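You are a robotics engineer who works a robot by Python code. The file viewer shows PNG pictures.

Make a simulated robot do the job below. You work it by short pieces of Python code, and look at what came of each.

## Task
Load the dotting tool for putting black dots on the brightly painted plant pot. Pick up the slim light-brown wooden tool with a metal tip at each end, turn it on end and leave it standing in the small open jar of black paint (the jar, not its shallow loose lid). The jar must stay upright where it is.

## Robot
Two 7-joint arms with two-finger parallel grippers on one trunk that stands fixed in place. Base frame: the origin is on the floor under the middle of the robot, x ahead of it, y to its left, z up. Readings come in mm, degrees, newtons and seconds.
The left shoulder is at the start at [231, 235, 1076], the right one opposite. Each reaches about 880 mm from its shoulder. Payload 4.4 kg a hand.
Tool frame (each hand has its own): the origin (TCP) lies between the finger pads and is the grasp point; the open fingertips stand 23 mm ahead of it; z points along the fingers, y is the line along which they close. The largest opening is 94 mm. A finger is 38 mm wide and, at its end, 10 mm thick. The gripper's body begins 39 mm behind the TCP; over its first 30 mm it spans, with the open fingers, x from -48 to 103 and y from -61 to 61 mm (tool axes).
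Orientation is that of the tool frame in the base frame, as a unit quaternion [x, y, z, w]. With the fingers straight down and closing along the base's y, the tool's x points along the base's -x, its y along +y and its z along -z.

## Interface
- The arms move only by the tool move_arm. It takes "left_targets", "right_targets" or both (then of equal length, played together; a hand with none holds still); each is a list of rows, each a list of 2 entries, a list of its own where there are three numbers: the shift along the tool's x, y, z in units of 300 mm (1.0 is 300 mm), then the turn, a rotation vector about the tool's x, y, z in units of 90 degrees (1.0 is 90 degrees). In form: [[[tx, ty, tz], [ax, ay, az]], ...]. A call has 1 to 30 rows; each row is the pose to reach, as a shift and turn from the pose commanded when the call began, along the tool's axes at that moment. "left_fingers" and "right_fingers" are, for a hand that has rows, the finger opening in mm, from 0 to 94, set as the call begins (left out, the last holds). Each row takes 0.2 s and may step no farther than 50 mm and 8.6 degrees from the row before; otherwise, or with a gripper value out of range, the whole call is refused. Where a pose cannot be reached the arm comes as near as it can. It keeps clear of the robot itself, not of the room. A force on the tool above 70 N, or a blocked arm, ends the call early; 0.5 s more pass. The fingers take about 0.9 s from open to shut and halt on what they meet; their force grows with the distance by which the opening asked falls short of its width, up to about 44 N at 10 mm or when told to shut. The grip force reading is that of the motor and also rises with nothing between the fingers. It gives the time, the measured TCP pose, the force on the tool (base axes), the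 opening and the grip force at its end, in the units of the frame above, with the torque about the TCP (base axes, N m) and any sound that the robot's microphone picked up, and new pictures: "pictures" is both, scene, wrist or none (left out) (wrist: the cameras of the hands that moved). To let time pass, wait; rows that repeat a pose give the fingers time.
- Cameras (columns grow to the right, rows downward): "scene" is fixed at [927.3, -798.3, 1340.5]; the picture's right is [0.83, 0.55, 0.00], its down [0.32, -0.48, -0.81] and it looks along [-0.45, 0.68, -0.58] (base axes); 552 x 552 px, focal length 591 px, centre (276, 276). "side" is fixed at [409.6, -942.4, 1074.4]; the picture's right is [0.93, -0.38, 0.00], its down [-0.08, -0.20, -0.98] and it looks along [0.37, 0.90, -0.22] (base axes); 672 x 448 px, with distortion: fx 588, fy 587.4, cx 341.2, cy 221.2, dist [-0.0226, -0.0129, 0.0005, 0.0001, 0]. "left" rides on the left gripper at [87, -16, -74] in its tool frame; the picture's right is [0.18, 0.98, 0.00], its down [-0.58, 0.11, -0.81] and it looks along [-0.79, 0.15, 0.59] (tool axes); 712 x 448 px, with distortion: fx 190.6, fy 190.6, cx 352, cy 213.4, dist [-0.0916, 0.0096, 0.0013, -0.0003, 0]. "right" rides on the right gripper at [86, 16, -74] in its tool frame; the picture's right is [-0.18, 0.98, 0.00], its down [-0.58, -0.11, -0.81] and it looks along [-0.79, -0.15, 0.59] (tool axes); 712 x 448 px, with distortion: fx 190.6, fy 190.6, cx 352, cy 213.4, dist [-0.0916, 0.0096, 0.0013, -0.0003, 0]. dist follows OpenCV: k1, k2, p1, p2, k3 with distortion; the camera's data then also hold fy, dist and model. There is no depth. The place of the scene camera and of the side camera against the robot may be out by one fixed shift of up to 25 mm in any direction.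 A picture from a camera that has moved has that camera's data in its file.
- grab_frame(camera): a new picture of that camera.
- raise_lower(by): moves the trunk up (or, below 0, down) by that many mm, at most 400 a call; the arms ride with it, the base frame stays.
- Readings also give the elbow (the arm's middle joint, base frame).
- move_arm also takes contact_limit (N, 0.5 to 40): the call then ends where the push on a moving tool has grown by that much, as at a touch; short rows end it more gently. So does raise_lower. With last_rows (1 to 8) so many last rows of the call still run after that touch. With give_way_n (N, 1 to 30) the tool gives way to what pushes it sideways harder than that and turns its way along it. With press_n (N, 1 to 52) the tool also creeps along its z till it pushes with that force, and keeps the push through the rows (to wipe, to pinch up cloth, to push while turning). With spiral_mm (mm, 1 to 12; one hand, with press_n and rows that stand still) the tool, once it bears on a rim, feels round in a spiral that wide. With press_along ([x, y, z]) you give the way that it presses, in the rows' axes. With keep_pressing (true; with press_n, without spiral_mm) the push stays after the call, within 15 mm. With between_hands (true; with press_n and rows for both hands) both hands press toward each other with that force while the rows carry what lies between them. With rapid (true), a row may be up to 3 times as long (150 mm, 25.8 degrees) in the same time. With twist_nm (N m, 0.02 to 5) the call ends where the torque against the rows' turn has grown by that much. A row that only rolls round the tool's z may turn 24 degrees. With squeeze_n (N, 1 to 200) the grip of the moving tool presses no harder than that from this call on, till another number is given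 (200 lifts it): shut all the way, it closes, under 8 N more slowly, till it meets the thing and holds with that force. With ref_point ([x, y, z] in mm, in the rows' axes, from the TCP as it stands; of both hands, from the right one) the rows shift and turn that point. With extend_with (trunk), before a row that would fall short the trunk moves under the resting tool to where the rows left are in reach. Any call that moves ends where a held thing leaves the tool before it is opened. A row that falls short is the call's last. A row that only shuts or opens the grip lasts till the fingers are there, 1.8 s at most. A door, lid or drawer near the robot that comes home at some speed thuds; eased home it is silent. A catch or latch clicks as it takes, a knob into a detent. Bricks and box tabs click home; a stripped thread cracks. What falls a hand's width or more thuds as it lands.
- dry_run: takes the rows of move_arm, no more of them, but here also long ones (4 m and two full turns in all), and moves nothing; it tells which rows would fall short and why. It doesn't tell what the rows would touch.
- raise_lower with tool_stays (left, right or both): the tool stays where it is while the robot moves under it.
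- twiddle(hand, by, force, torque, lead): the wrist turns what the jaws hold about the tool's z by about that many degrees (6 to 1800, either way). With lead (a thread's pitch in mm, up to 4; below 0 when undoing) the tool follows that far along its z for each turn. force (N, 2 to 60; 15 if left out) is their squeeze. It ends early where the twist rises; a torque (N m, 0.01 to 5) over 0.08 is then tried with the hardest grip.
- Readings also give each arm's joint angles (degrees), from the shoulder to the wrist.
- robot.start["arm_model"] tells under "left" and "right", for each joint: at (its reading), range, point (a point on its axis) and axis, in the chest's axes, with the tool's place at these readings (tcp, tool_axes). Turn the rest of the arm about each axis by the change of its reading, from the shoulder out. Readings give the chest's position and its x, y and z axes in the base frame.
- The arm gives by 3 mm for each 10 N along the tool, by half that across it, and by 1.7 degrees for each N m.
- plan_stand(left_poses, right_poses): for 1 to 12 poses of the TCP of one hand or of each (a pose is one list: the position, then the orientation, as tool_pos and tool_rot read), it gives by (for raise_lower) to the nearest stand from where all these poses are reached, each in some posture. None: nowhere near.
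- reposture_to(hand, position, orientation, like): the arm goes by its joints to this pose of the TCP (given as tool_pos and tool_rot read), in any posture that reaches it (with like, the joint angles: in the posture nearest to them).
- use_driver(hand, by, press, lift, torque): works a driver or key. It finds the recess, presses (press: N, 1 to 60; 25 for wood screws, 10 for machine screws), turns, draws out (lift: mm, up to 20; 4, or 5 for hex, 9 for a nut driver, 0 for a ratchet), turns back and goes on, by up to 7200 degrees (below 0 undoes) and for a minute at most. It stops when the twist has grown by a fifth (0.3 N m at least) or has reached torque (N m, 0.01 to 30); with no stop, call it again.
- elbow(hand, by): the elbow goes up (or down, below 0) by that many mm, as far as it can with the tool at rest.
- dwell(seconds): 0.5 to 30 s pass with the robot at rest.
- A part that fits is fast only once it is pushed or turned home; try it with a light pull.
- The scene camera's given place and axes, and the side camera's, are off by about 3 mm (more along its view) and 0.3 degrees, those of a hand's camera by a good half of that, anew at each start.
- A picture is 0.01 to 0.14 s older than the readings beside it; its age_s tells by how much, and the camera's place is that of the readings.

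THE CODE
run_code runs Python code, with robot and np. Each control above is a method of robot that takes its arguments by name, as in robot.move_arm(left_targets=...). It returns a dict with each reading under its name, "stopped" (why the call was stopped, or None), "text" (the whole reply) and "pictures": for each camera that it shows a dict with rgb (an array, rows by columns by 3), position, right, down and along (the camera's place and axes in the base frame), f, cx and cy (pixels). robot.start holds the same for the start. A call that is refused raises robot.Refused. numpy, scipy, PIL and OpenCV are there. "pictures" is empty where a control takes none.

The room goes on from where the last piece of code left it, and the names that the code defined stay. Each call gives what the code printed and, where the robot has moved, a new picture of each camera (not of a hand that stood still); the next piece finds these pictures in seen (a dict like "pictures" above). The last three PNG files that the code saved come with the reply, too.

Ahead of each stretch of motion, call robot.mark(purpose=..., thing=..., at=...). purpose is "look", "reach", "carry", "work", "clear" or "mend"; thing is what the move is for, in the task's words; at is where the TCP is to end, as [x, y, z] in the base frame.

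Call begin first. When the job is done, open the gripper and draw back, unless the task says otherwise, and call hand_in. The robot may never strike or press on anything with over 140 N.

Request:
begin()

```text
The code runs in /workdir/runs/start0.
t: 0.0
left_tool_pos: [458.0, 19.3, 1074.1]
left_tool_rot: [-0.001, 1.0, 0.0, -0.001]
left_contact_force: [0.2, -0.3, -0.2]
left_wrist_torque: [-0.02, -0.01, -0.01]
left_finger_gap: 94.0
left_gripper_force: 0.0
left_joint angles: [123.8, 44.1, -47.5, 131.9, 113.0, -108.3, 120.0]
left_elbow: [596.4, 312.6, 1118.3]
right_tool_pos: [377.4, -448.7, 1005.0]
right_tool_rot: [-0.001, 1.0, 0.001, 0.0]
right_contact_force: [-0.4, -0.7, -0.5]
right_wrist_torque: [0.0, -0.02, -0.02]
right_finger_gap: 93.9
right_gripper_force: 0.1
right_joint angles: [-18.3, 71.8, 79.2, 142.2, 106.5, -111.4, 35.4]
right_elbow: [102.9, -607.6, 1031.8]
trunk travel left (down, up): [-81.0, 307.0]
chest position: [180.4, 0.3, 1072.4]
chest axes: [[0.8145, -0.0002, -0.5801], [0.0002, 1.0, 0.0], [0.5801, -0.0001, 0.8145]]
at 0 s; pictures: scene, right, left, side
```

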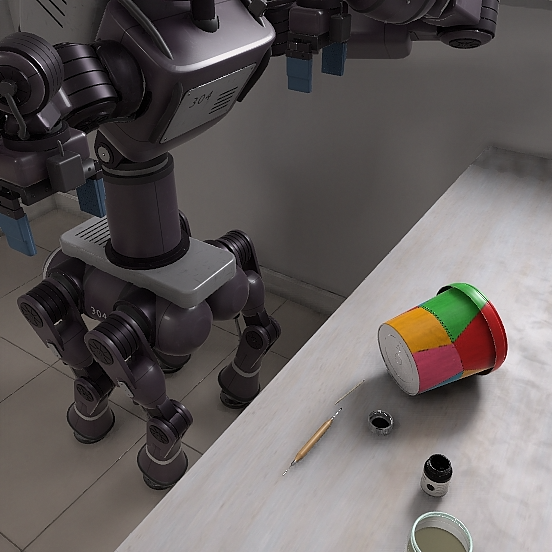

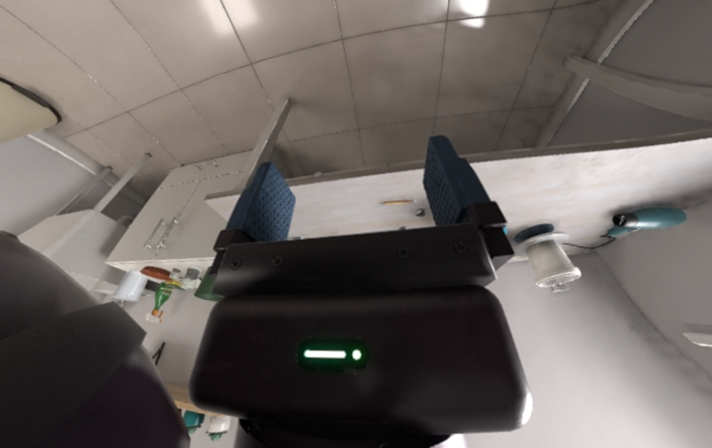

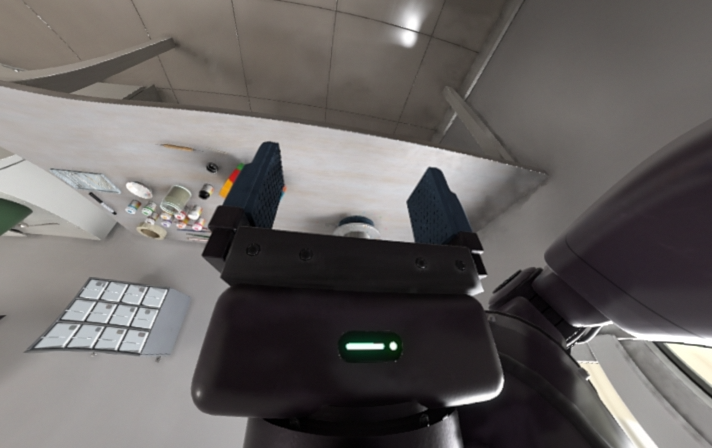

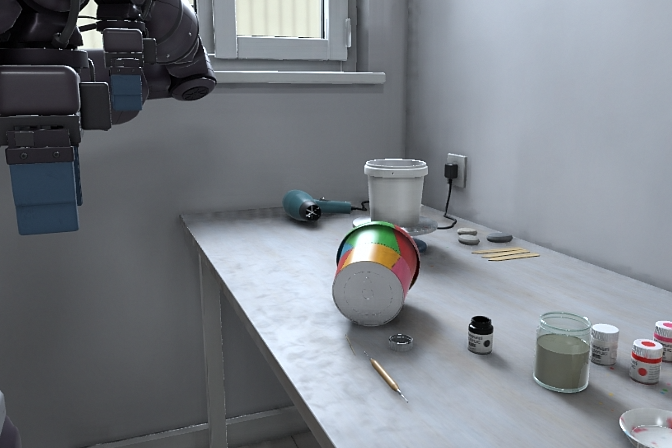

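```python
from PIL import Image
import cv2
print(robot.start.keys())
P=robot.start['pictures']
for k,v in P.items():
    print(k,{a:b for a,b in v.items() if a!='rgb'})
def crop(img,box,s,name):
    im=Image.fromarray(img).crop(box); im=im.resize((im.width*s,im.height*s),Image.BICUBIC); im.save(name)
crop(P['scene']['rgb'],(260,360,480,552),5,'a.png')
crop(P['side']['rgb'],(330,295,520,420),6,'b.png')
crop(P['left']['rgb'],(140,125,260,245),8,'c.png')
print(robot.start['arm_model'])
```

```text
dict_keys(['stopped', 'text', 't', 'left_tool_pos', 'left_tool_rot', 'left_contact_force', 'left_wrist_torque', 'left_finger_gap', 'left_gripper_force', 'left_joint angles', 'left_elbow', 'right_tool_pos', 'right_tool_rot', 'right_contact_force', 'right_wrist_torque', 'right_finger_gap', 'right_gripper_force', 'right_joint angles', 'right_elbow', 'trunk travel left (down, up)', 'chest position', 'chest axes', 'pictures', 'arm_model'])
scene {'position': array([ 927.3, -798.3, 1340.5]), 'right': array([0.8319, 0.5549, 0.    ]), 'down': array([ 0.3215, -0.4821, -0.815 ]), 'along': array([-0.4522,  0.678 , -0.5795]), 'f': 590.7, 'cx': 276.0, 'cy': 276.0, 'age_s': 0.106}
right {'position': array([ 293.1, -431.4, 1080.2]), 'right': array([ 0.1849,  0.9828, -0.0011]), 'down': array([ 0.5818, -0.1085,  0.8061]), 'along': array([ 0.7921, -0.1496, -0.5918]), 'f': 190.6, 'cx': 352.0, 'cy': 213.4, 'fy': 190.6, 'dist': array([-0.0916,  0.0096,  0.0013, -0.0003,  0.    ]), 'model': 'radial', 'age_s': 0.026}
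left {'position': array([ 373.2,    3.1, 1149.6]), 'right': array([-1.834e-01,  9.830e-01, -1.000e-04]), 'down': array([0.5826, 0.1088, 0.8055]), 'along': array([ 0.7919,  0.1478, -0.5926]), 'f': 190.6, 'cx': 352.0, 'cy': 213.4, 'fy': 190.6, 'dist': array([-0.0916,  0.0096,  0.0013, -0.0003,  0.    ]), 'model': 'radial', 'age_s': 0.022}
side {'position': array([ 409.6, -942.4, 1074.4]), 'right': array([ 0.9258, -0.378 ,  0.    ]), 'down': array([-0.0821, -0.201 , -0.9761]), 'along': array([ 0.369 ,  0.9037, -0.2171]), 'f': 588.0, 'cx': 341.2, 'cy': 221.2, 'fy': 587.4, 'dist': array([-0.0226, -0.0129,  0.0005,  0.0001,  0.    ]), 'model': 'radial', 'age_s': 0.091}
{'left': {'at': [123.84, 44.1, -47.46, 131.94, 112.96, -108.3, 120.01], 'range': [[-66.0, 170.0], [-23.0, 147.0], [-147.0, 147.0], [2.0, 144.0], [-164.0, 164.0], [-115.0, 115.0], [-172.0, 172.0]], 'point': [[20.0, 170.8, 0.0], [38.1, 234.7, 32.5], [121.3, 266.8, 100.8], [312.3, 314.8, 276.7], [264.7, 212.6, 299.8], [131.0, 19.4, 295.2], [162.9, 19.4, 250.4]], 'axis': [[0.0, -0.9553, -0.2955], [-0.5569, -0.2455, 0.7935], [-0.7407, -0.2856, -0.6081], [0.6645, -0.4455, -0.6], [0.5691, 0.8221, 0.0198], [-0.7053, 0.5003, -0.5023], [-0.5801, 0.0, 0.8145]], 'slides': [False, False, False, False, False, False, False], 'tcp': [225.0, 19.4, 163.2], 'tool_axes': [[-0.8145, 0.0003, -0.5801], [0.0002, 1.0, 0.0001], [0.5801, 0.0, -0.8145]]}, 'right': {'at': [-18.31, 71.82, 79.18, 142.24, 106.55, -111.43, 35.37], 'range': [[-66.0, 170.0], [-23.0, 147.0], [-147.0, 147.0], [2.0, 144.0], [-164.0, 164.0], [-115.0, 115.0], [-172.0, 172.0]], 'point': [[20.0, -170.8, 0.0], [13.1, -244.5, 1.1], [-7.3, -350.2, -30.8], [-41.3, -607.6, -78.7], [10.9, -574.7, 18.4], [106.6, -448.1, 191.7], [138.5, -448.2, 146.9]], 'axis': [[0.0, -0.9553,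 0.2955], [-0.9493, 0.0929, 0.3002], [-0.1819, -0.9414, -0.284], [-0.8844, 0.0303, 0.4658], [0.4071, 0.5385, 0.7377], [0.4709, -0.8158, 0.3357], [0.5799, -0.0006, -0.8147]], 'slides': [False, False, False, False, False, False, False], 'tcp': [200.5, -448.2, 59.8], 'tool_axes': [[-0.8147, 0.0006, -0.5799], [0.0009, 1.0, -0.0001], [0.5799, -0.0006, -0.8147]]}}
at 0 s; pictures: a.png, b.png, c.png
```

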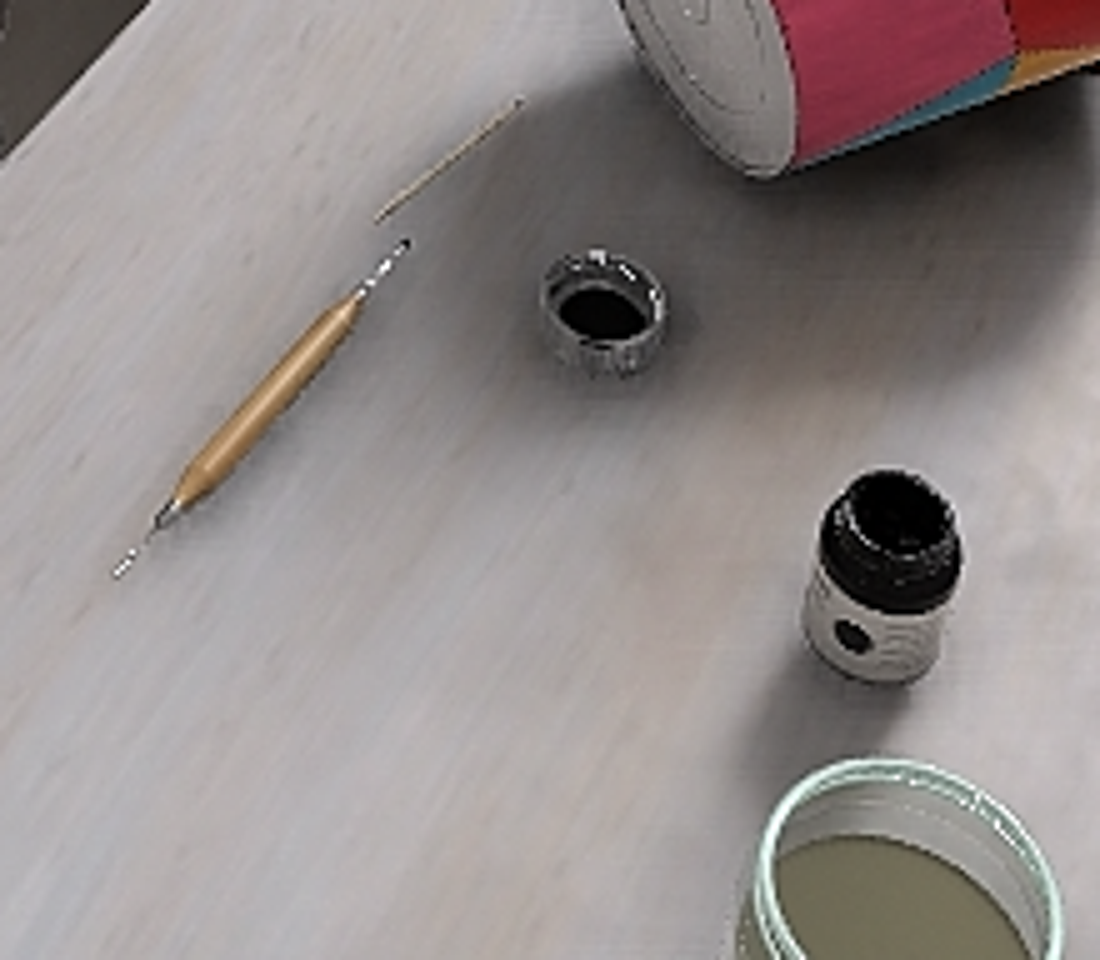

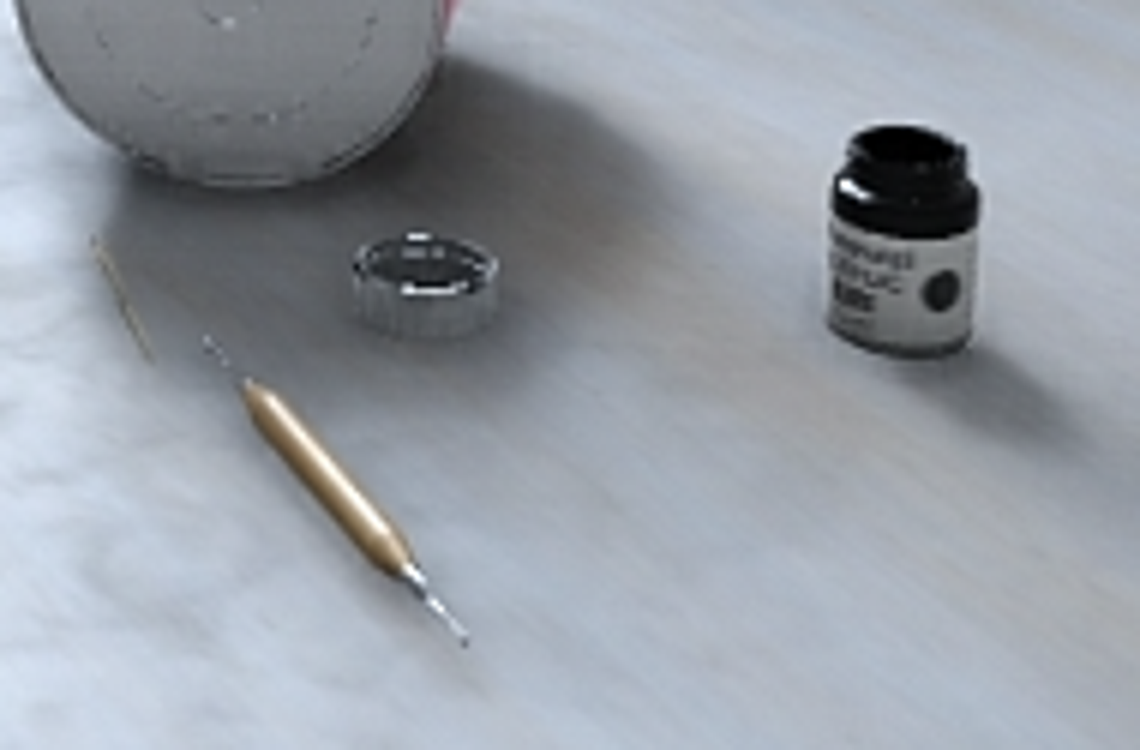

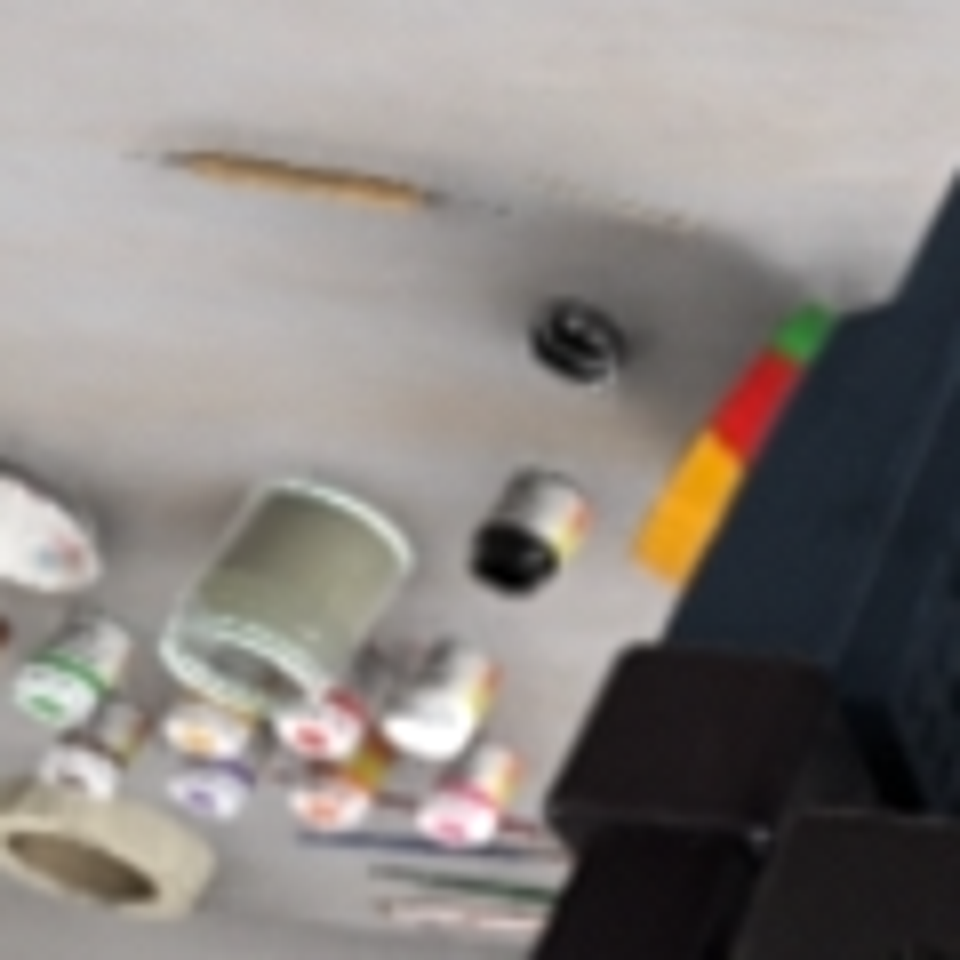

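```python
from scipy.spatial.transform import Rotation as R
def ray(c,uv):
    K=np.array([[c['f'],0,c['cx']],[0,c.get('fy',c['f']),c['cy']],[0,0,1.]])
    d=np.array(c.get('dist',np.zeros(5)),float)
    p=cv2.undistortPointsIter(np.array([[uv]],float),K,d,None,None,(3,100,1e-9))[0,0]
    v=p[0]*c['right']+p[1]*c['down']+c['along']
    return np.array(c['position'],float),v/np.linalg.norm(v)
def proj(c,X):
    X=np.atleast_2d(X)-c['position']
    M=np.array([c['right'],c['down'],c['along']])
    K=np.array([[c['f'],0,c['cx']],[0,c.get('fy',c['f']),c['cy']],[0,0,1.]])
    d=np.array(c.get('dist',np.zeros(5)),float)
    return cv2.projectPoints((X@M.T).astype(float),np.zeros(3),np.zeros(3),K,d)[0][:,0]
def tri(rs):
    A=np.zeros((3,3));b=np.zeros(3)
    for o,v in rs:
        M=np.eye(3)-np.outer(v,v);A+=M;b+=M@o
    X=np.linalg.solve(A,b)
    return X,[round(float(np.linalg.norm(np.cross(X-o,v))),1) for o,v in rs]
sc=lambda u,v:(260+u/5,360+v/5)
sd=lambda u,v:(330+u/6,295+v/6)
lf=lambda u,v:(140+u/8,125+v/8)
pts={'tipfar':(sc(407,243),sd(207,340),lf(505,210)),
'woodfar':(sc(360,294),sd(252,385),lf(430,197)),
'woodnear':(sc(178,503),sd(405,568),lf(182,160)),
'tipnear':(sc(115,577),sd(465,642),lf(125,155)),
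'jartop':(sc(898,511),sd(907,147),lf(512,568)),
'lidtop':(sc(603,296),sd(425,264),lf(575,345)),
'pick1':(sc(521,101),sd(94,240),None),
'pick2':(sc(377,221),sd(153,362),None)}
for k,(a,b,c) in pts.items():
    X,e=tri([ray(P['scene'],a),ray(P['side'],b)])
    print(k,X.round(1),e, end=' | ')
    if c:
        o,v=ray(P['left'],c); d=X-o; print('left off',(o+v*(d@v)-X).round(1), proj(P['left'],X).round(1),c, proj(P['right'],X).round(1))
    else: print()
crop(P['right']['rgb'],(360,180,450,240),10,'a.png')
```

```text
tipfar [ 702.4 -305.6  746.3] [0.7, 0.7] | left off [  2.4 -11.5  11.4] [[209.3 148.2]] (203.125, 151.25) [[426.5 196.8]]
woodfar [ 701.5 -329.1  747.1] [0.1, 0.1] | left off [  1.  -11.3  10.8] [[200.  147.2]] (193.75, 149.625) [[417.7 197.8]]
woodnear [ 696.  -409.   746.2] [0.5, 0.5] | left off [  0.8 -10.6  12.2] [[169.3 142.2]] (162.75, 145.0) [[387.8 199.6]]
tipnear [ 694.6 -434.6  745. ] [0.1, 0.1] | left off [ 4.1 -6.9 11.2] [[159.9 140.6]] (155.625, 144.375) [[378.3 200.1]]
jartop [ 847.8 -347.9  785. ] [0.9, 0.9] | left off [-1.6 -8.4  6.2] [[207.9 195.1]] (204.0, 196.0) [[410.  237.2]]
lidtop [ 756.3 -301.   753.8] [0.5, 0.5] | left off [  0.1 -10.3   8.4] [[216.9 166.5]] (211.875, 168.125) [[426.4 210.7]]
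pick1 [ 703.2 -240.   743.2] [0.1, 0.1] | 
pick2 [ 691.2 -300.8  741.9] [0.4, 0.4] |
at 0 s; pictures: a.png
```

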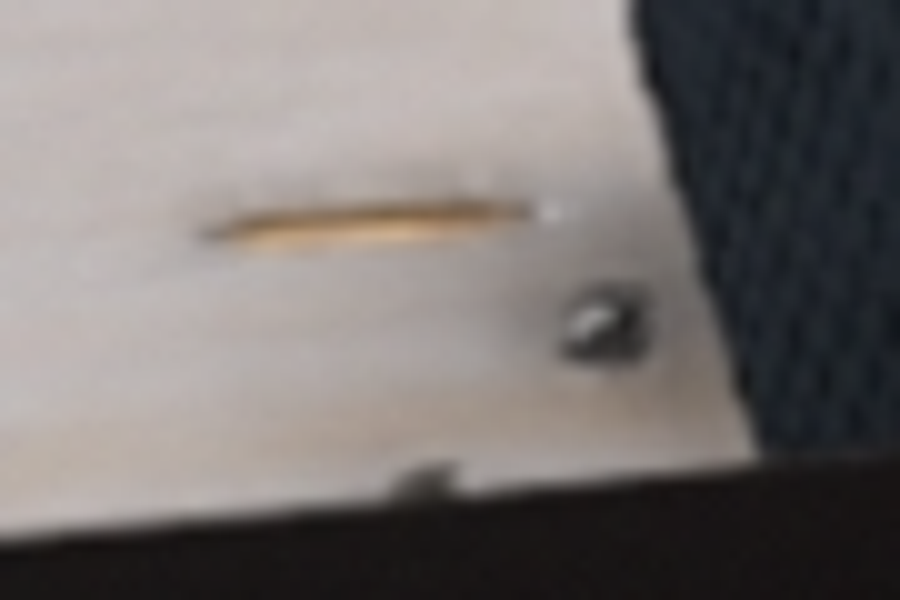

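```python
from scipy.optimize import least_squares
X0={k:tri([ray(P['scene'],a),ray(P['side'],b)])[0] for k,(a,b,c) in pts.items()}
obs=[('left',k,pts[k][2]) for k in ['tipfar','woodfar','woodnear','jartop','lidtop']]+[('right','woodnear',(382.5,203.3)),('right','woodfar',(411.5,201.2)),('right','lidtop',(420.5,213))]
for off in (0,0.5):
    f=lambda s:np.concatenate([proj(P[c],X0[k]+s)[0]-(np.array(uv)-off) for c,k,uv in obs])
    r=least_squares(f,np.zeros(3));print(r.x,r.fun.round(1))
S=r.x
from PIL import ImageDraw
def overlay(c,box,s,Xs,name,col='red'):
    im=Image.fromarray(c['rgb']).crop(box); im=im.resize((im.width*s,im.height*s),Image.BICUBIC)
    im=im.point(lambda v:int(255*(v/255)**0.7))
    d=ImageDraw.Draw(im)
    for u,v in proj(c,np.array(Xs)):
        u=(u-box[0])*s;v=(v-box[1])*s
        d.ellipse((u-2,v-2,u+2,v+2),fill=col)
    im.save(name)
def fingerpts(rd,h):
    Rm=R.from_quat(rd[h+'_tool_rot']);p=np.array(rd[h+'_tool_pos']);g=rd[h+'_finger_gap']/2
    return np.array([p+Rm.apply([x,sy*y,23]) for x in(-19,19) for sy in(-1,1) for y in (g,g+10)])
overlay(P['scene'],(0,150,130,270),7,fingerpts(robot.start,'right')-S,'a.png')
overlay(P['side'],(0,50,170,250),5,np.vstack([fingerpts(robot.start,'right'),fingerpts(robot.start,'left')])-S,'b.png')
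overlay(P['scene'],(260,10,370,110),8,fingerpts(robot.start,'left')-S,'c.png')
```

```text
[  6.53844973 -16.37689932   3.64251368] [ 0.2 -0.7  0.4 -0.1  1.  -0.3 -1.1  0.9 -0.5  0.4 -0.5 -0.4  0.2 -0.2
  0.2  0.7]
[  5.53577491 -17.69929056   2.78588307] [ 0.2 -0.8  0.4 -0.2  1.  -0.4 -1.   0.9 -0.5  0.4 -0.5 -0.3  0.1 -0.1
  0.2  0.8]
at 0 s; pictures: a.png, b.png, c.png
```

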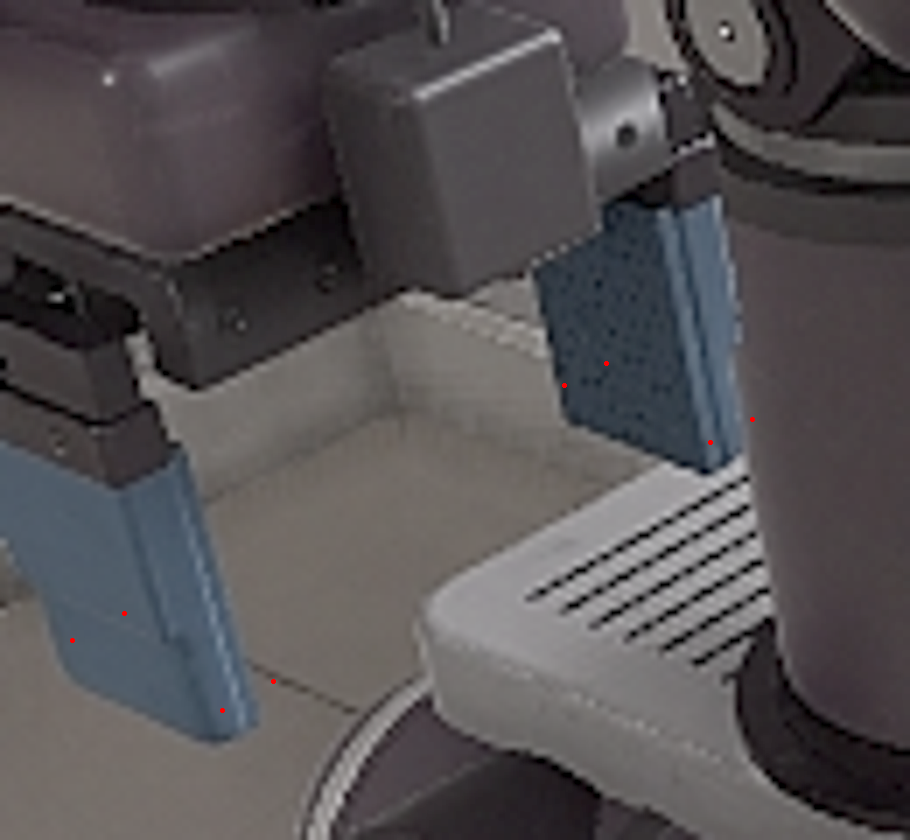

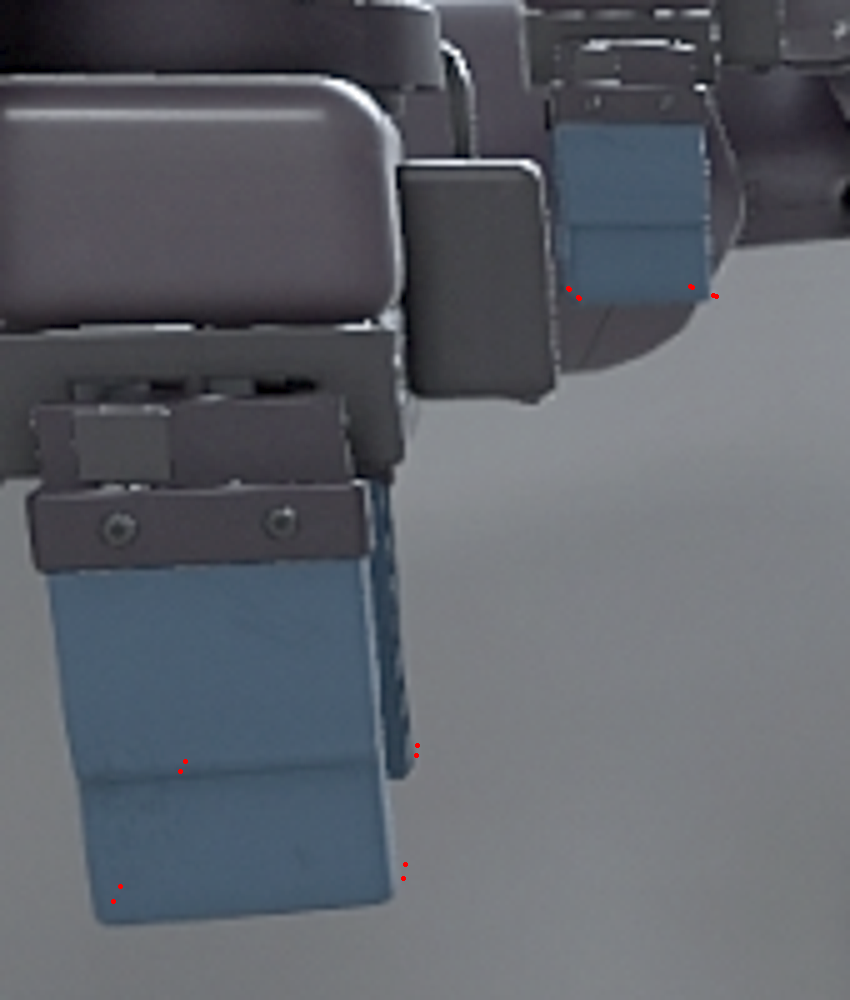

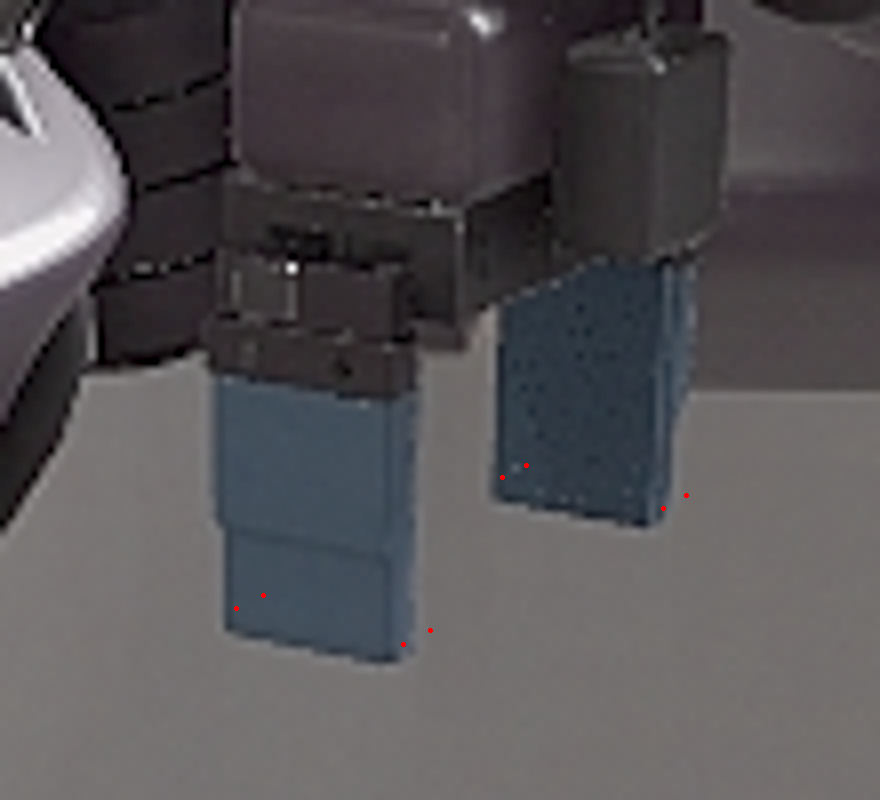

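```python
def tp(rd,h,v):
    return np.array(rd[h+'_tool_pos'])+R.from_quat(rd[h+'_tool_rot']).apply(v)
st=robot.start
fo=[('scene',tp(st,'right',[-19,-57,23]),(222/7,150+745/7)),('scene',tp(st,'right',[19,-57,23]),(70/7,150+678/7)),
('scene',tp(st,'right',[-19,47,23]),(708/7,150+476/7)),('scene',tp(st,'right',[19,47,23]),(566/7,150+419/7)),
('scene',tp(st,'left',[-19,-57,23]),(260+393/8,10+665/8)),('scene',tp(st,'left',[19,-57,23]),(260+226/8,10+630/8)),
('scene',tp(st,'left',[-19,47,23]),(260+653/8,10+529/8)),('scene',tp(st,'left',[19,47,23]),(260+494/8,10+499/8)),
('side',tp(st,'right',[-19,-57,23]),(392/5,50+902/5)),('side',tp(st,'right',[19,-57,23]),(98/5,50+926/5)),
('side',tp(st,'left',[-19,-57,23]),(710/5,50+302/5)),('side',tp(st,'left',[19,-57,23]),(570/5,50+304/5))]
for cams in (['scene'],['side'],['scene','side']):
    g=lambda s:np.concatenate([proj(P[c],X-s)[0]-np.array(uv) for c,X,uv in fo if c in cams])
    r=least_squares(g,S);print(cams,r.x,r.fun.round(1))
r=least_squares(lambda s:np.concatenate([g(s),f(s)]),S);print(r.x,r.fun.round(1))
S=r.x
for k in X0: print(k,(X0[k]+S).round(1))
crop(P['scene']['rgb'],(410,445,465,505),16,'a.png')
crop(P['side']['rgb'],(455,308,510,362),16,'b.png')
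crop(P['side']['rgb'],(440,280,672,448),4,'c.png')
```

```text
['scene'] [  5.51429017 -15.58635717   7.77156455] [-0.5 -0.4 -0.1 -0.9 -0.1 -0.6 -0.8 -0.7  0.6  1.   0.5  0.9  0.5  0.8
  0.4  0.7]
['side'] [  7.312125   -12.35234542   4.82981633] [-0.3 -0.2 -0.3 -0.2  0.4  0.4  0.8  0.4]
['scene', 'side'] [  6.98705643 -16.41338112   6.85102944] [-0.9 -1.8 -0.5 -2.3 -0.6 -1.8 -1.2 -1.9  0.   0.1  0.   0.  -0.  -0.1
 -0.1 -0.2  0.7  1.3  1.2  1.3  0.5  1.7  1.1  1.7]
[  6.54758732 -16.17945759   6.41962088] [-0.9 -1.9 -0.5 -2.4 -0.6 -1.9 -1.1 -2.   0.2 -0.1  0.2 -0.2  0.1 -0.3
  0.  -0.4  1.2  0.7  1.8  0.7  0.8  1.4  1.4  1.4  0.3  0.5  0.4  1.1
  1.   0.8 -0.9  2.1 -0.4  1.6  0.2  0.9  0.9  1.1  1.   2. ]
tipfar [ 709.  -321.8  752.7]
woodfar [ 708.  -345.3  753.5]
woodnear [ 702.6 -425.2  752.6]
tipnear [ 701.2 -450.7  751.4]
jartop [ 854.4 -364.1  791.4]
lidtop [ 762.8 -317.2  760.2]
pick1 [ 709.7 -256.2  749.6]
pick2 [ 697.7 -317.   748.4]
at 0 s; pictures: a.png, b.png, c.png
```

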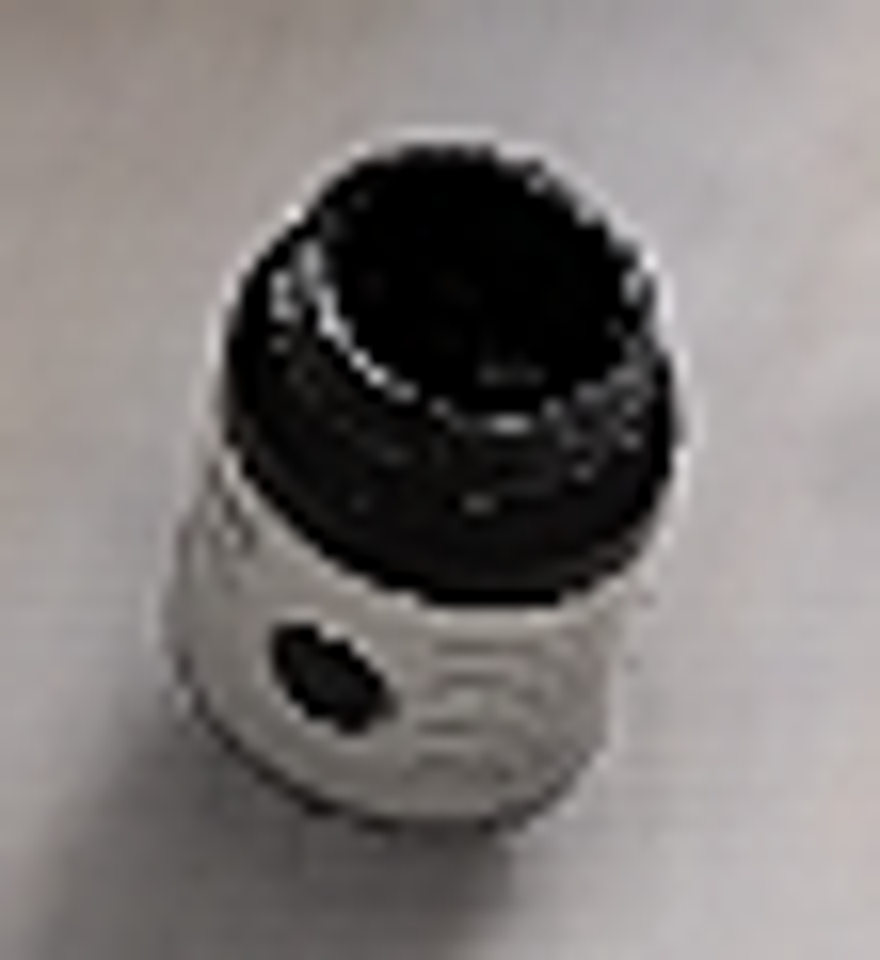

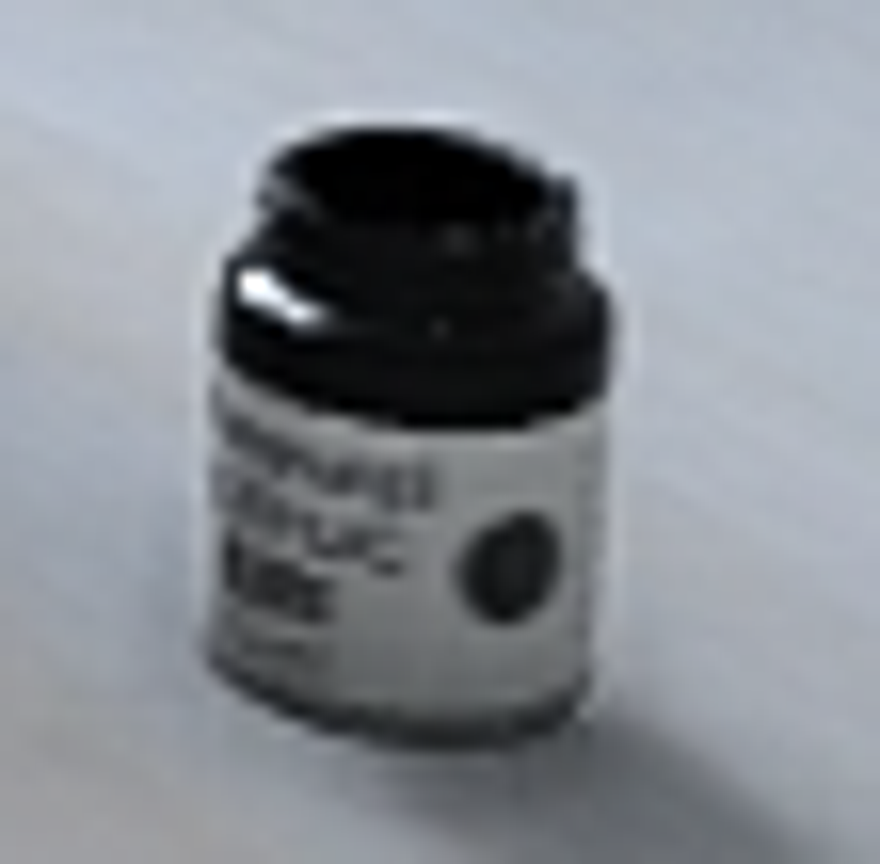

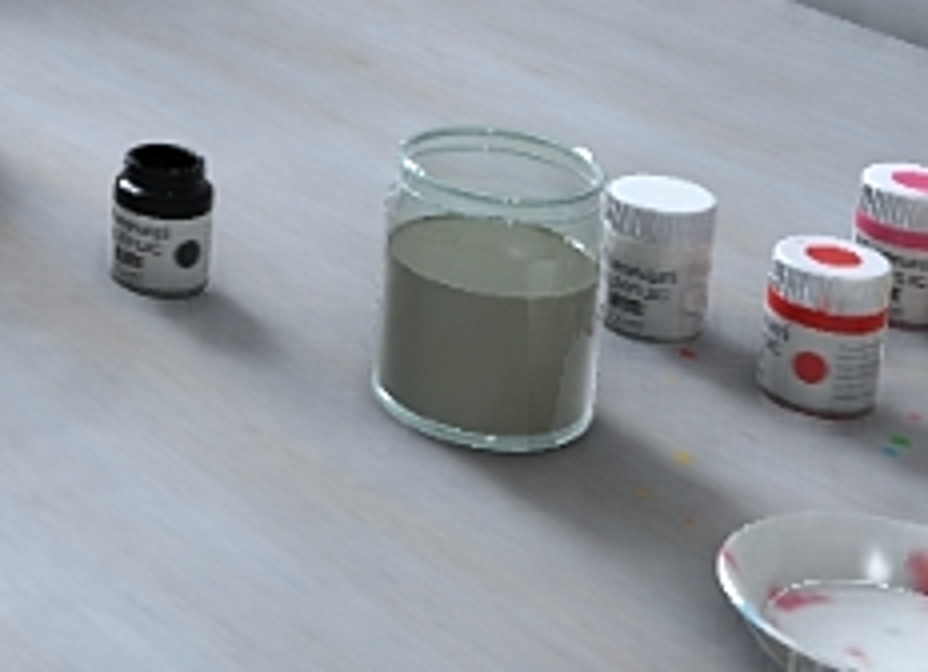

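```python
def T2(a,b,PP=None):
    PP=PP or P
    X,e=tri([ray(PP['scene'],a),ray(PP['side'],b)]);return (X+S).round(1),e
def onz(c,uv,z,sh=None):
    o,v=ray(c,uv);o=o+(S if sh is None else sh);return o+v*(z-o[2])/v[2]
print('jar top',T2((410+478/16,445+286/16),(455+415/16,308+185/16)))
print('glass top',T2((441,537),(440+503/4,280+165/4)))
print('table edge',onz(P['scene'],(116,551),748),onz(P['scene'],(470,166),748))
print('pot base',T2((398,359),(368,293)))
print('white jar',onz(P['side'],(440+657/4,280+322/4),748),'bowl',onz(P['side'],(620,420),770))
def pose(xv,zv):
    z=np.array(zv,float);z/=np.linalg.norm(z);x=np.array(xv,float);x-=z*(x@z);x/=np.linalg.norm(x)
    return R.from_matrix(np.c_[x,np.cross(z,x),z])
cur=[np.array(st['right_tool_pos']),R.from_quat(st['right_tool_rot'])]
def rows(ps,base=None):
    p0,R0=base or cur
    return [[(R0.inv().apply(np.array(p)-p0)/300).tolist(),((R0.inv()*Q).as_rotvec(degrees=True)/90).tolist()] for p,Q in ps]
ax=X0['tipfar']-X0['tipnear'];ax[2]=0;ax/=np.linalg.norm(ax);print(ax)
from scipy.spatial.transform import Slerp
def fin(az,pt):
    a,t=np.radians([az,pt]);return pose([0,0,1],[np.cos(a)*np.cos(t),np.sin(a)*np.cos(t),-np.sin(t)])
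for sg in (1,-1):
  for az in (-20,0,20,40):
    Qg=pose(sg*ax,[0,0,-1]);Qf=fin(az,10)
    g=np.array([705,-385,772])+sg*ax*15
    tipT=np.array([-80,0,19])
    pf=np.array([852,-364,752])-Qf.apply(tipT)
    ps=[(g+[0,0,80],Qg),(g,Qg),(g+[0,0,80],Qg),((g+pf)/2+[0,0,100],Slerp([0,1],R.concatenate([Qg,Qf]))(0.5)),(pf+[0,0,65],Qf),(pf,Qf)]
    d=robot.dry_run(right_targets=rows(ps));print(sg,az,d['text'])
```

```text
jar top (array([ 854.6, -363.8,  790.9]), [0.5, 0.5])
glass top (array([ 891.5, -471.5,  824.2]), [1.8, 1.8])
table edge [ 604.16008396 -625.07342649  748.        ] [599.39846636 515.76107234 748.        ]
pot base (array([ 748.8, -244.6,  801.7]), [0.4, 0.4])
white jar [ 982.92218292 -451.47109064  748.        ] bowl [ 858.92544237 -589.00161273  770.        ]
[0.06041014 0.99817364 0.        ]
1 -20 right hand would fall short: row 4, 5, 6 (row 4: joint 7 at its end (1 is at the shoulder); short by 21.0 mm and 15.0 degrees; another posture of the arm reaches the last pose; with extend_with the robot looks for a place from which the rows are in reach)
1 0 right hand would fall short: row 5, 6 (row 5: joint 2 at its end (1 is at the shoulder); short by 45.0 mm and 191.0 degrees; another posture of the arm reaches the last pose; with extend_with the robot looks for a place from which the rows are in reach)
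1 20 right hand would fall short: row 5, 6 (row 5: joint 1, 5 at its end (1 is at the shoulder); short by 35.0 mm and 29.0 degrees; another posture of the arm reaches the last pose; with extend_with the robot looks for a place from which the rows are in reach)
1 40 right hand would fall short: row 5, 6 (row 5: joint 1, 5 at its end (1 is at the shoulder); short by 44.0 mm and 32.0 degrees; another posture of the arm reaches the last pose; with extend_with the robot looks for a place from which the rows are in reach)
-1 -20 every row is in reach
-1 0 every row is in reach
-1 20 right hand would fall short: row 5, 6 (row 5: joint 1, 5 at its end (1 is at the shoulder); short by 24.0 mm and 97.0 degrees; another posture of the arm reaches the last pose; with extend_with the robot looks for a place from which the rows are in reach)
-1 40 right hand would fall short: row 5, 6 (row 5: joint 2 at its end (1 is at the shoulder); short by 40.0 mm and 155.0 degrees; another posture of the arm reaches the last pose; with extend_with the robot looks for a place from which the rows are in reach)
at 0 s; pictures: scene, side
```

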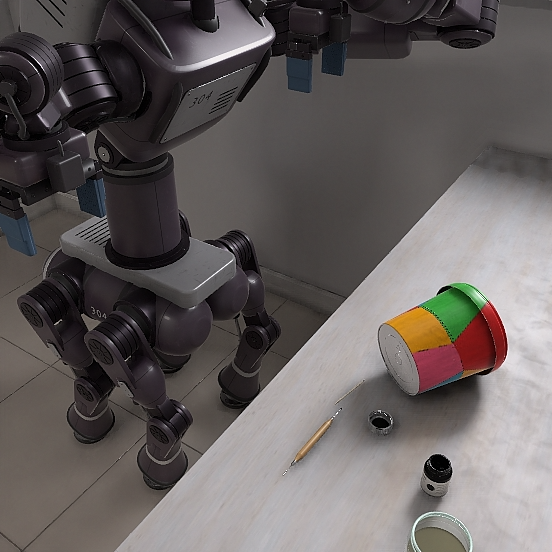

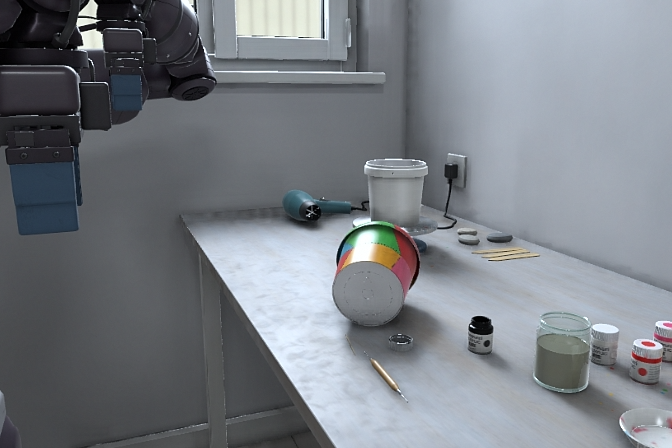

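```python
M=st['arm_model']['right'];q0=np.array(M['at']);rng=np.array(M['range'])
def fk(q,rd=st):
    C=np.array(rd['chest axes']).T;c=np.array(rd['chest position'])
    Rm=np.eye(3);t=np.zeros(3);js=[];axs=[]
    for i in range(7):
        a=np.array(M['axis'][i]);a/=np.linalg.norm(a);p=np.array(M['point'][i])
        js.append(C@(Rm@p+t)+c);axs.append(C@Rm@a)
        Ri=R.from_rotvec(a*np.radians(q[i]-q0[i])).as_matrix()
        t=t+Rm@(p-Ri@p);Rm=Rm@Ri
    return C@(Rm@np.array(M['tcp'])+t)+c,R.from_matrix(C@Rm@np.array(M['tool_axes']).T),np.array(js),np.array(axs)
p,Q,js,_=fk(q0);print(p,Q.as_quat(),js.round())
def ik(q,p,Q):
    q=q.copy()
    for _ in range(20):
        pp,QQ,js,axs=fk(q)
        e=np.r_[(p-pp)/300,(Q*QQ.inv()).as_rotvec()]
        J=np.vstack([np.cross(axs,pp-js).T/300,axs.T])
        q=np.clip(q+np.degrees(J.T@np.linalg.solve(J@J.T+1e-4*np.eye(6),e)),rng[:,0],rng[:,1])
    return q,np.linalg.norm(e)
def lin(a,b,n):
    s=Slerp([0,1],R.concatenate([a[1],b[1]]))
    return [(np.array(a[0])+(np.array(b[0])-a[0])*t,s(t)) for t in np.arange(1,n+1)/n]
for sg in (1,-1):
  for az in (0,10):
    Qg=pose(sg*ax,[0,0,-1]);Qf=fin(az,10)
    g=np.array([705,-385,772])+sg*ax*15
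    pf=np.array([852,-364,752])-Qf.apply(tipT)
    ps=[tuple(cur),(g+[0,0,80],Qg),(g,Qg),(g+[0,0,80],Qg),(pf+[0,0,65],Qf),(pf,Qf)]
    q=q0;print(sg,az)
    for a,b in zip(ps,ps[1:]):
        for w in lin(a,b,15): q,e=ik(q,*w)
        js=fk(q)[2];print('  ',q.round(),round(e,3),js[3].round(),js[5].round())
```

```text
[ 378.30759 -447.94608 1004.79705] [ 4.23996997e-04  9.99999852e-01 -3.09514672e-04 -1.39486223e-04] [[ 197. -171. 1061.]
 [ 192. -244. 1066.]
 [ 157. -350. 1052.]
 [ 101. -607. 1032.]
 [ 200. -574. 1081.]
 [ 378. -448. 1167.]
 [ 378. -448. 1112.]]
1 0
   [-34. 136.  46.  95. 113. -57. 125.] 0.0 [ 437. -499. 1191.] [ 706. -370. 1014.]
   [-44. 142.  46.  91. 112. -47. 124.] 0.0 [ 467. -480. 1160.] [ 706. -370.  934.]
   [-34. 136.  46.  95. 113. -57. 125.] 0.0 [ 437. -499. 1191.] [ 706. -370. 1014.]
   [ 58.  20.  24. 102.  18. -49. 172.] 0.0 [ 399. -321.  739.] [ 688. -364.  927.]
   [ 54.  18.  22.  97.  20. -39. 169.] 0.0 [ 373. -317.  724.] [ 688. -364.  862.]
1 10
   [-34. 136.  46.  95. 113. -57. 125.] 0.0 [ 437. -499. 1191.] [ 706. -370. 1014.]
   [-44. 142.  46.  91. 112. -47. 124.] 0.0 [ 467. -480. 1160.] [ 706. -370.  934.]
   [-34. 136.  46.  95. 113. -57. 125.] 0.0 [ 437. -499. 1191.] [ 706. -370. 1014.]
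   [-39. 142.  36.  93. 144.  41. 162.] 0.0 [ 462. -480. 1174.] [ 690. -392.  927.]
   [-50. 147.  38.  87. 140.  46. 167.] 0.002 [ 487. -462. 1135.] [ 690. -393.  862.]
-1 0
   [-31. 135.  41.  93. 115. -56. -60.] 0.0 [ 428. -504. 1197.] [ 704. -400. 1014.]
   [-42. 141.  41.  89. 116. -46. -61.] 0.0 [ 460. -485. 1166.] [ 704. -400.  934.]
   [-31. 135.  41.  93. 115. -56. -60.] 0.0 [ 428. -504. 1197.] [ 704. -400. 1014.]
   [-39. 144.  37.  95. -19. -47. -29.] 0.0 [ 470. -468. 1177.] [ 688. -364.  927.]
   [-51. 147.  43.  89. -24. -50. -26.] 0.005 [ 488. -462. 1129.] [ 688. -365.  862.]
-1 10
   [-31. 135.  41.  93. 115. -56. -60.] 0.0 [ 428. -504. 1197.] [ 704. -400. 1014.]
   [-42. 141.  41.  89. 116. -46. -61.] 0.0 [ 460. -485. 1166.] [ 704. -400.  934.]
   [-31. 135.  41.  93. 115. -56. -60.] 0.0 [ 428. -504. 1197.] [ 704. -400. 1014.]
   [-46. 138.  47.  92. -36. -37. -25.] 0.0 [ 451. -499. 1155.] [ 690. -393.  927.]
   [-55. 144.  48.  87. -41. -43. -18.] 0.0 [ 475. -480. 1119.] [ 690. -393.  862.]
at 0 s; pictures: none, as the robot has not moved
```

```python
def bez(cp,t):
    cp=[np.array(c,float) for c in cp]
    while len(cp)>1: cp=[a+(b-a)*t for a,b in zip(cp,cp[1:])]
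    return cp[0]
ease=lambda t:0.75*(3*t*t-2*t**3)+0.25*t
def steps(ps):
    al=[tuple(cur)]+ps
    return max(np.linalg.norm(b[0]-a[0]) for a,b in zip(al,al[1:])),max(np.degrees((a[1].inv()*b[1]).magnitude()) for a,b in zip(al,al[1:]))
def go(ps,**k):
    global rd
    rd=robot.move_arm(right_targets=rows(ps),**k)
    if rd['stopped']: cur[:]=[np.array(rd['right_tool_pos']),R.from_quat(rd['right_tool_rot'])]
    else: cur[:]=[np.array(ps[-1][0],float),ps[-1][1]]
    print('\n'.join(l for l in rd['text'].split('\n') if not l.startswith('left')))
    return rd
Qg=pose(-ax,[0,0,-1])
mid=(X0['woodfar']+X0['woodnear'])/2+S
g=mid-ax*20
pre=np.array([g[0],g[1],815.])
sl=Slerp([0,1],R.concatenate([cur[1],Qg]))
n=16
ps=[(bez([cur[0],[pre[0]-30,pre[1]-4,950],pre],ease(t)),sl(ease(t))) for t in np.arange(1,n+1)/n]
print(steps(ps),pre)
d=robot.dry_run(right_targets=rows(ps));print(d['text'])
if 'every row' in d['text']:
    robot.mark(purpose='reach',thing='dotting tool',at=[g[0],g[1],772])
    go(ps,right_fingers=40)
```

```text
(np.float64(37.01599693602473), np.float64(7.3952517818667065)) [ 704.08807464 -405.21171606  815.        ]
every row is in reach
t: 3.7
right_tool_pos: [706.3, -406.4, 813.6]
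right_tool_rot: [-0.684, 0.73, 0.001, -0.002]
right_contact_force: [-0.4, -1.0, -0.6]
right_wrist_torque: [0.04, -0.02, 0.02]
right_finger_gap: 39.9
right_gripper_force: 0.0
right_joint angles: [-43.5, 134.7, 51.4, 90.5, 110.4, -55.5, -59.3]
right_elbow: [434.9, -510.7, 1163.8]
right joints allow a turn about the tool's z of: [240.0, -110.0]
trunk travel left (down, up): [-81.0, 307.0]
chest position: [180.5, 0.3, 1072.4]
chest axes: [[0.8145, 0.0, -0.5802], [0.0, 1.0, 0.0], [0.5802, 0.0, 0.8145]]
at 4 s; pictures: scene, right, side
```

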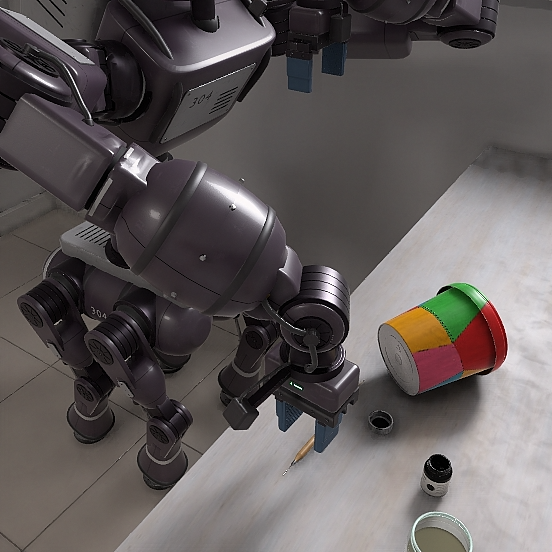

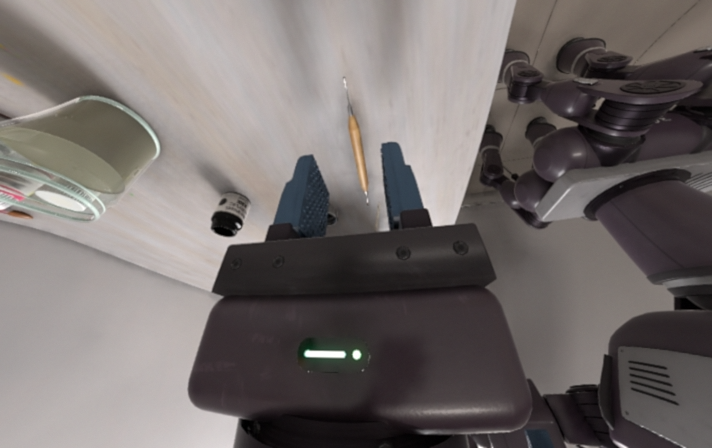

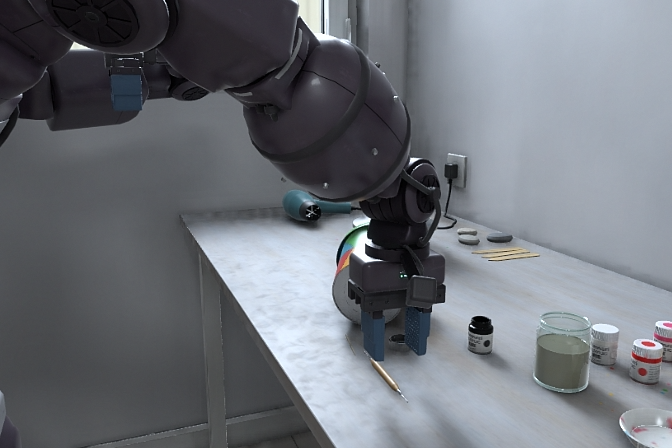

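```python
P1=seen;rd1=rd
fp=fingerpts(rd,'right')
tl=np.array([X0[k]+S for k in ['tipfar','woodfar','woodnear','tipnear','jartop']])
overlay(P1['side'],(350,295,440,410),9,np.vstack([fp,tl])-S,'a.png')
overlay(P1['scene'],(265,390,355,485),10,np.vstack([fp,tl])-S,'b.png')
overlay(P1['right'],(200,60,440,245),5,np.vstack([fp,tl]),'c.png')
```

```text
at 4 s; pictures: a.png, b.png, c.png
```

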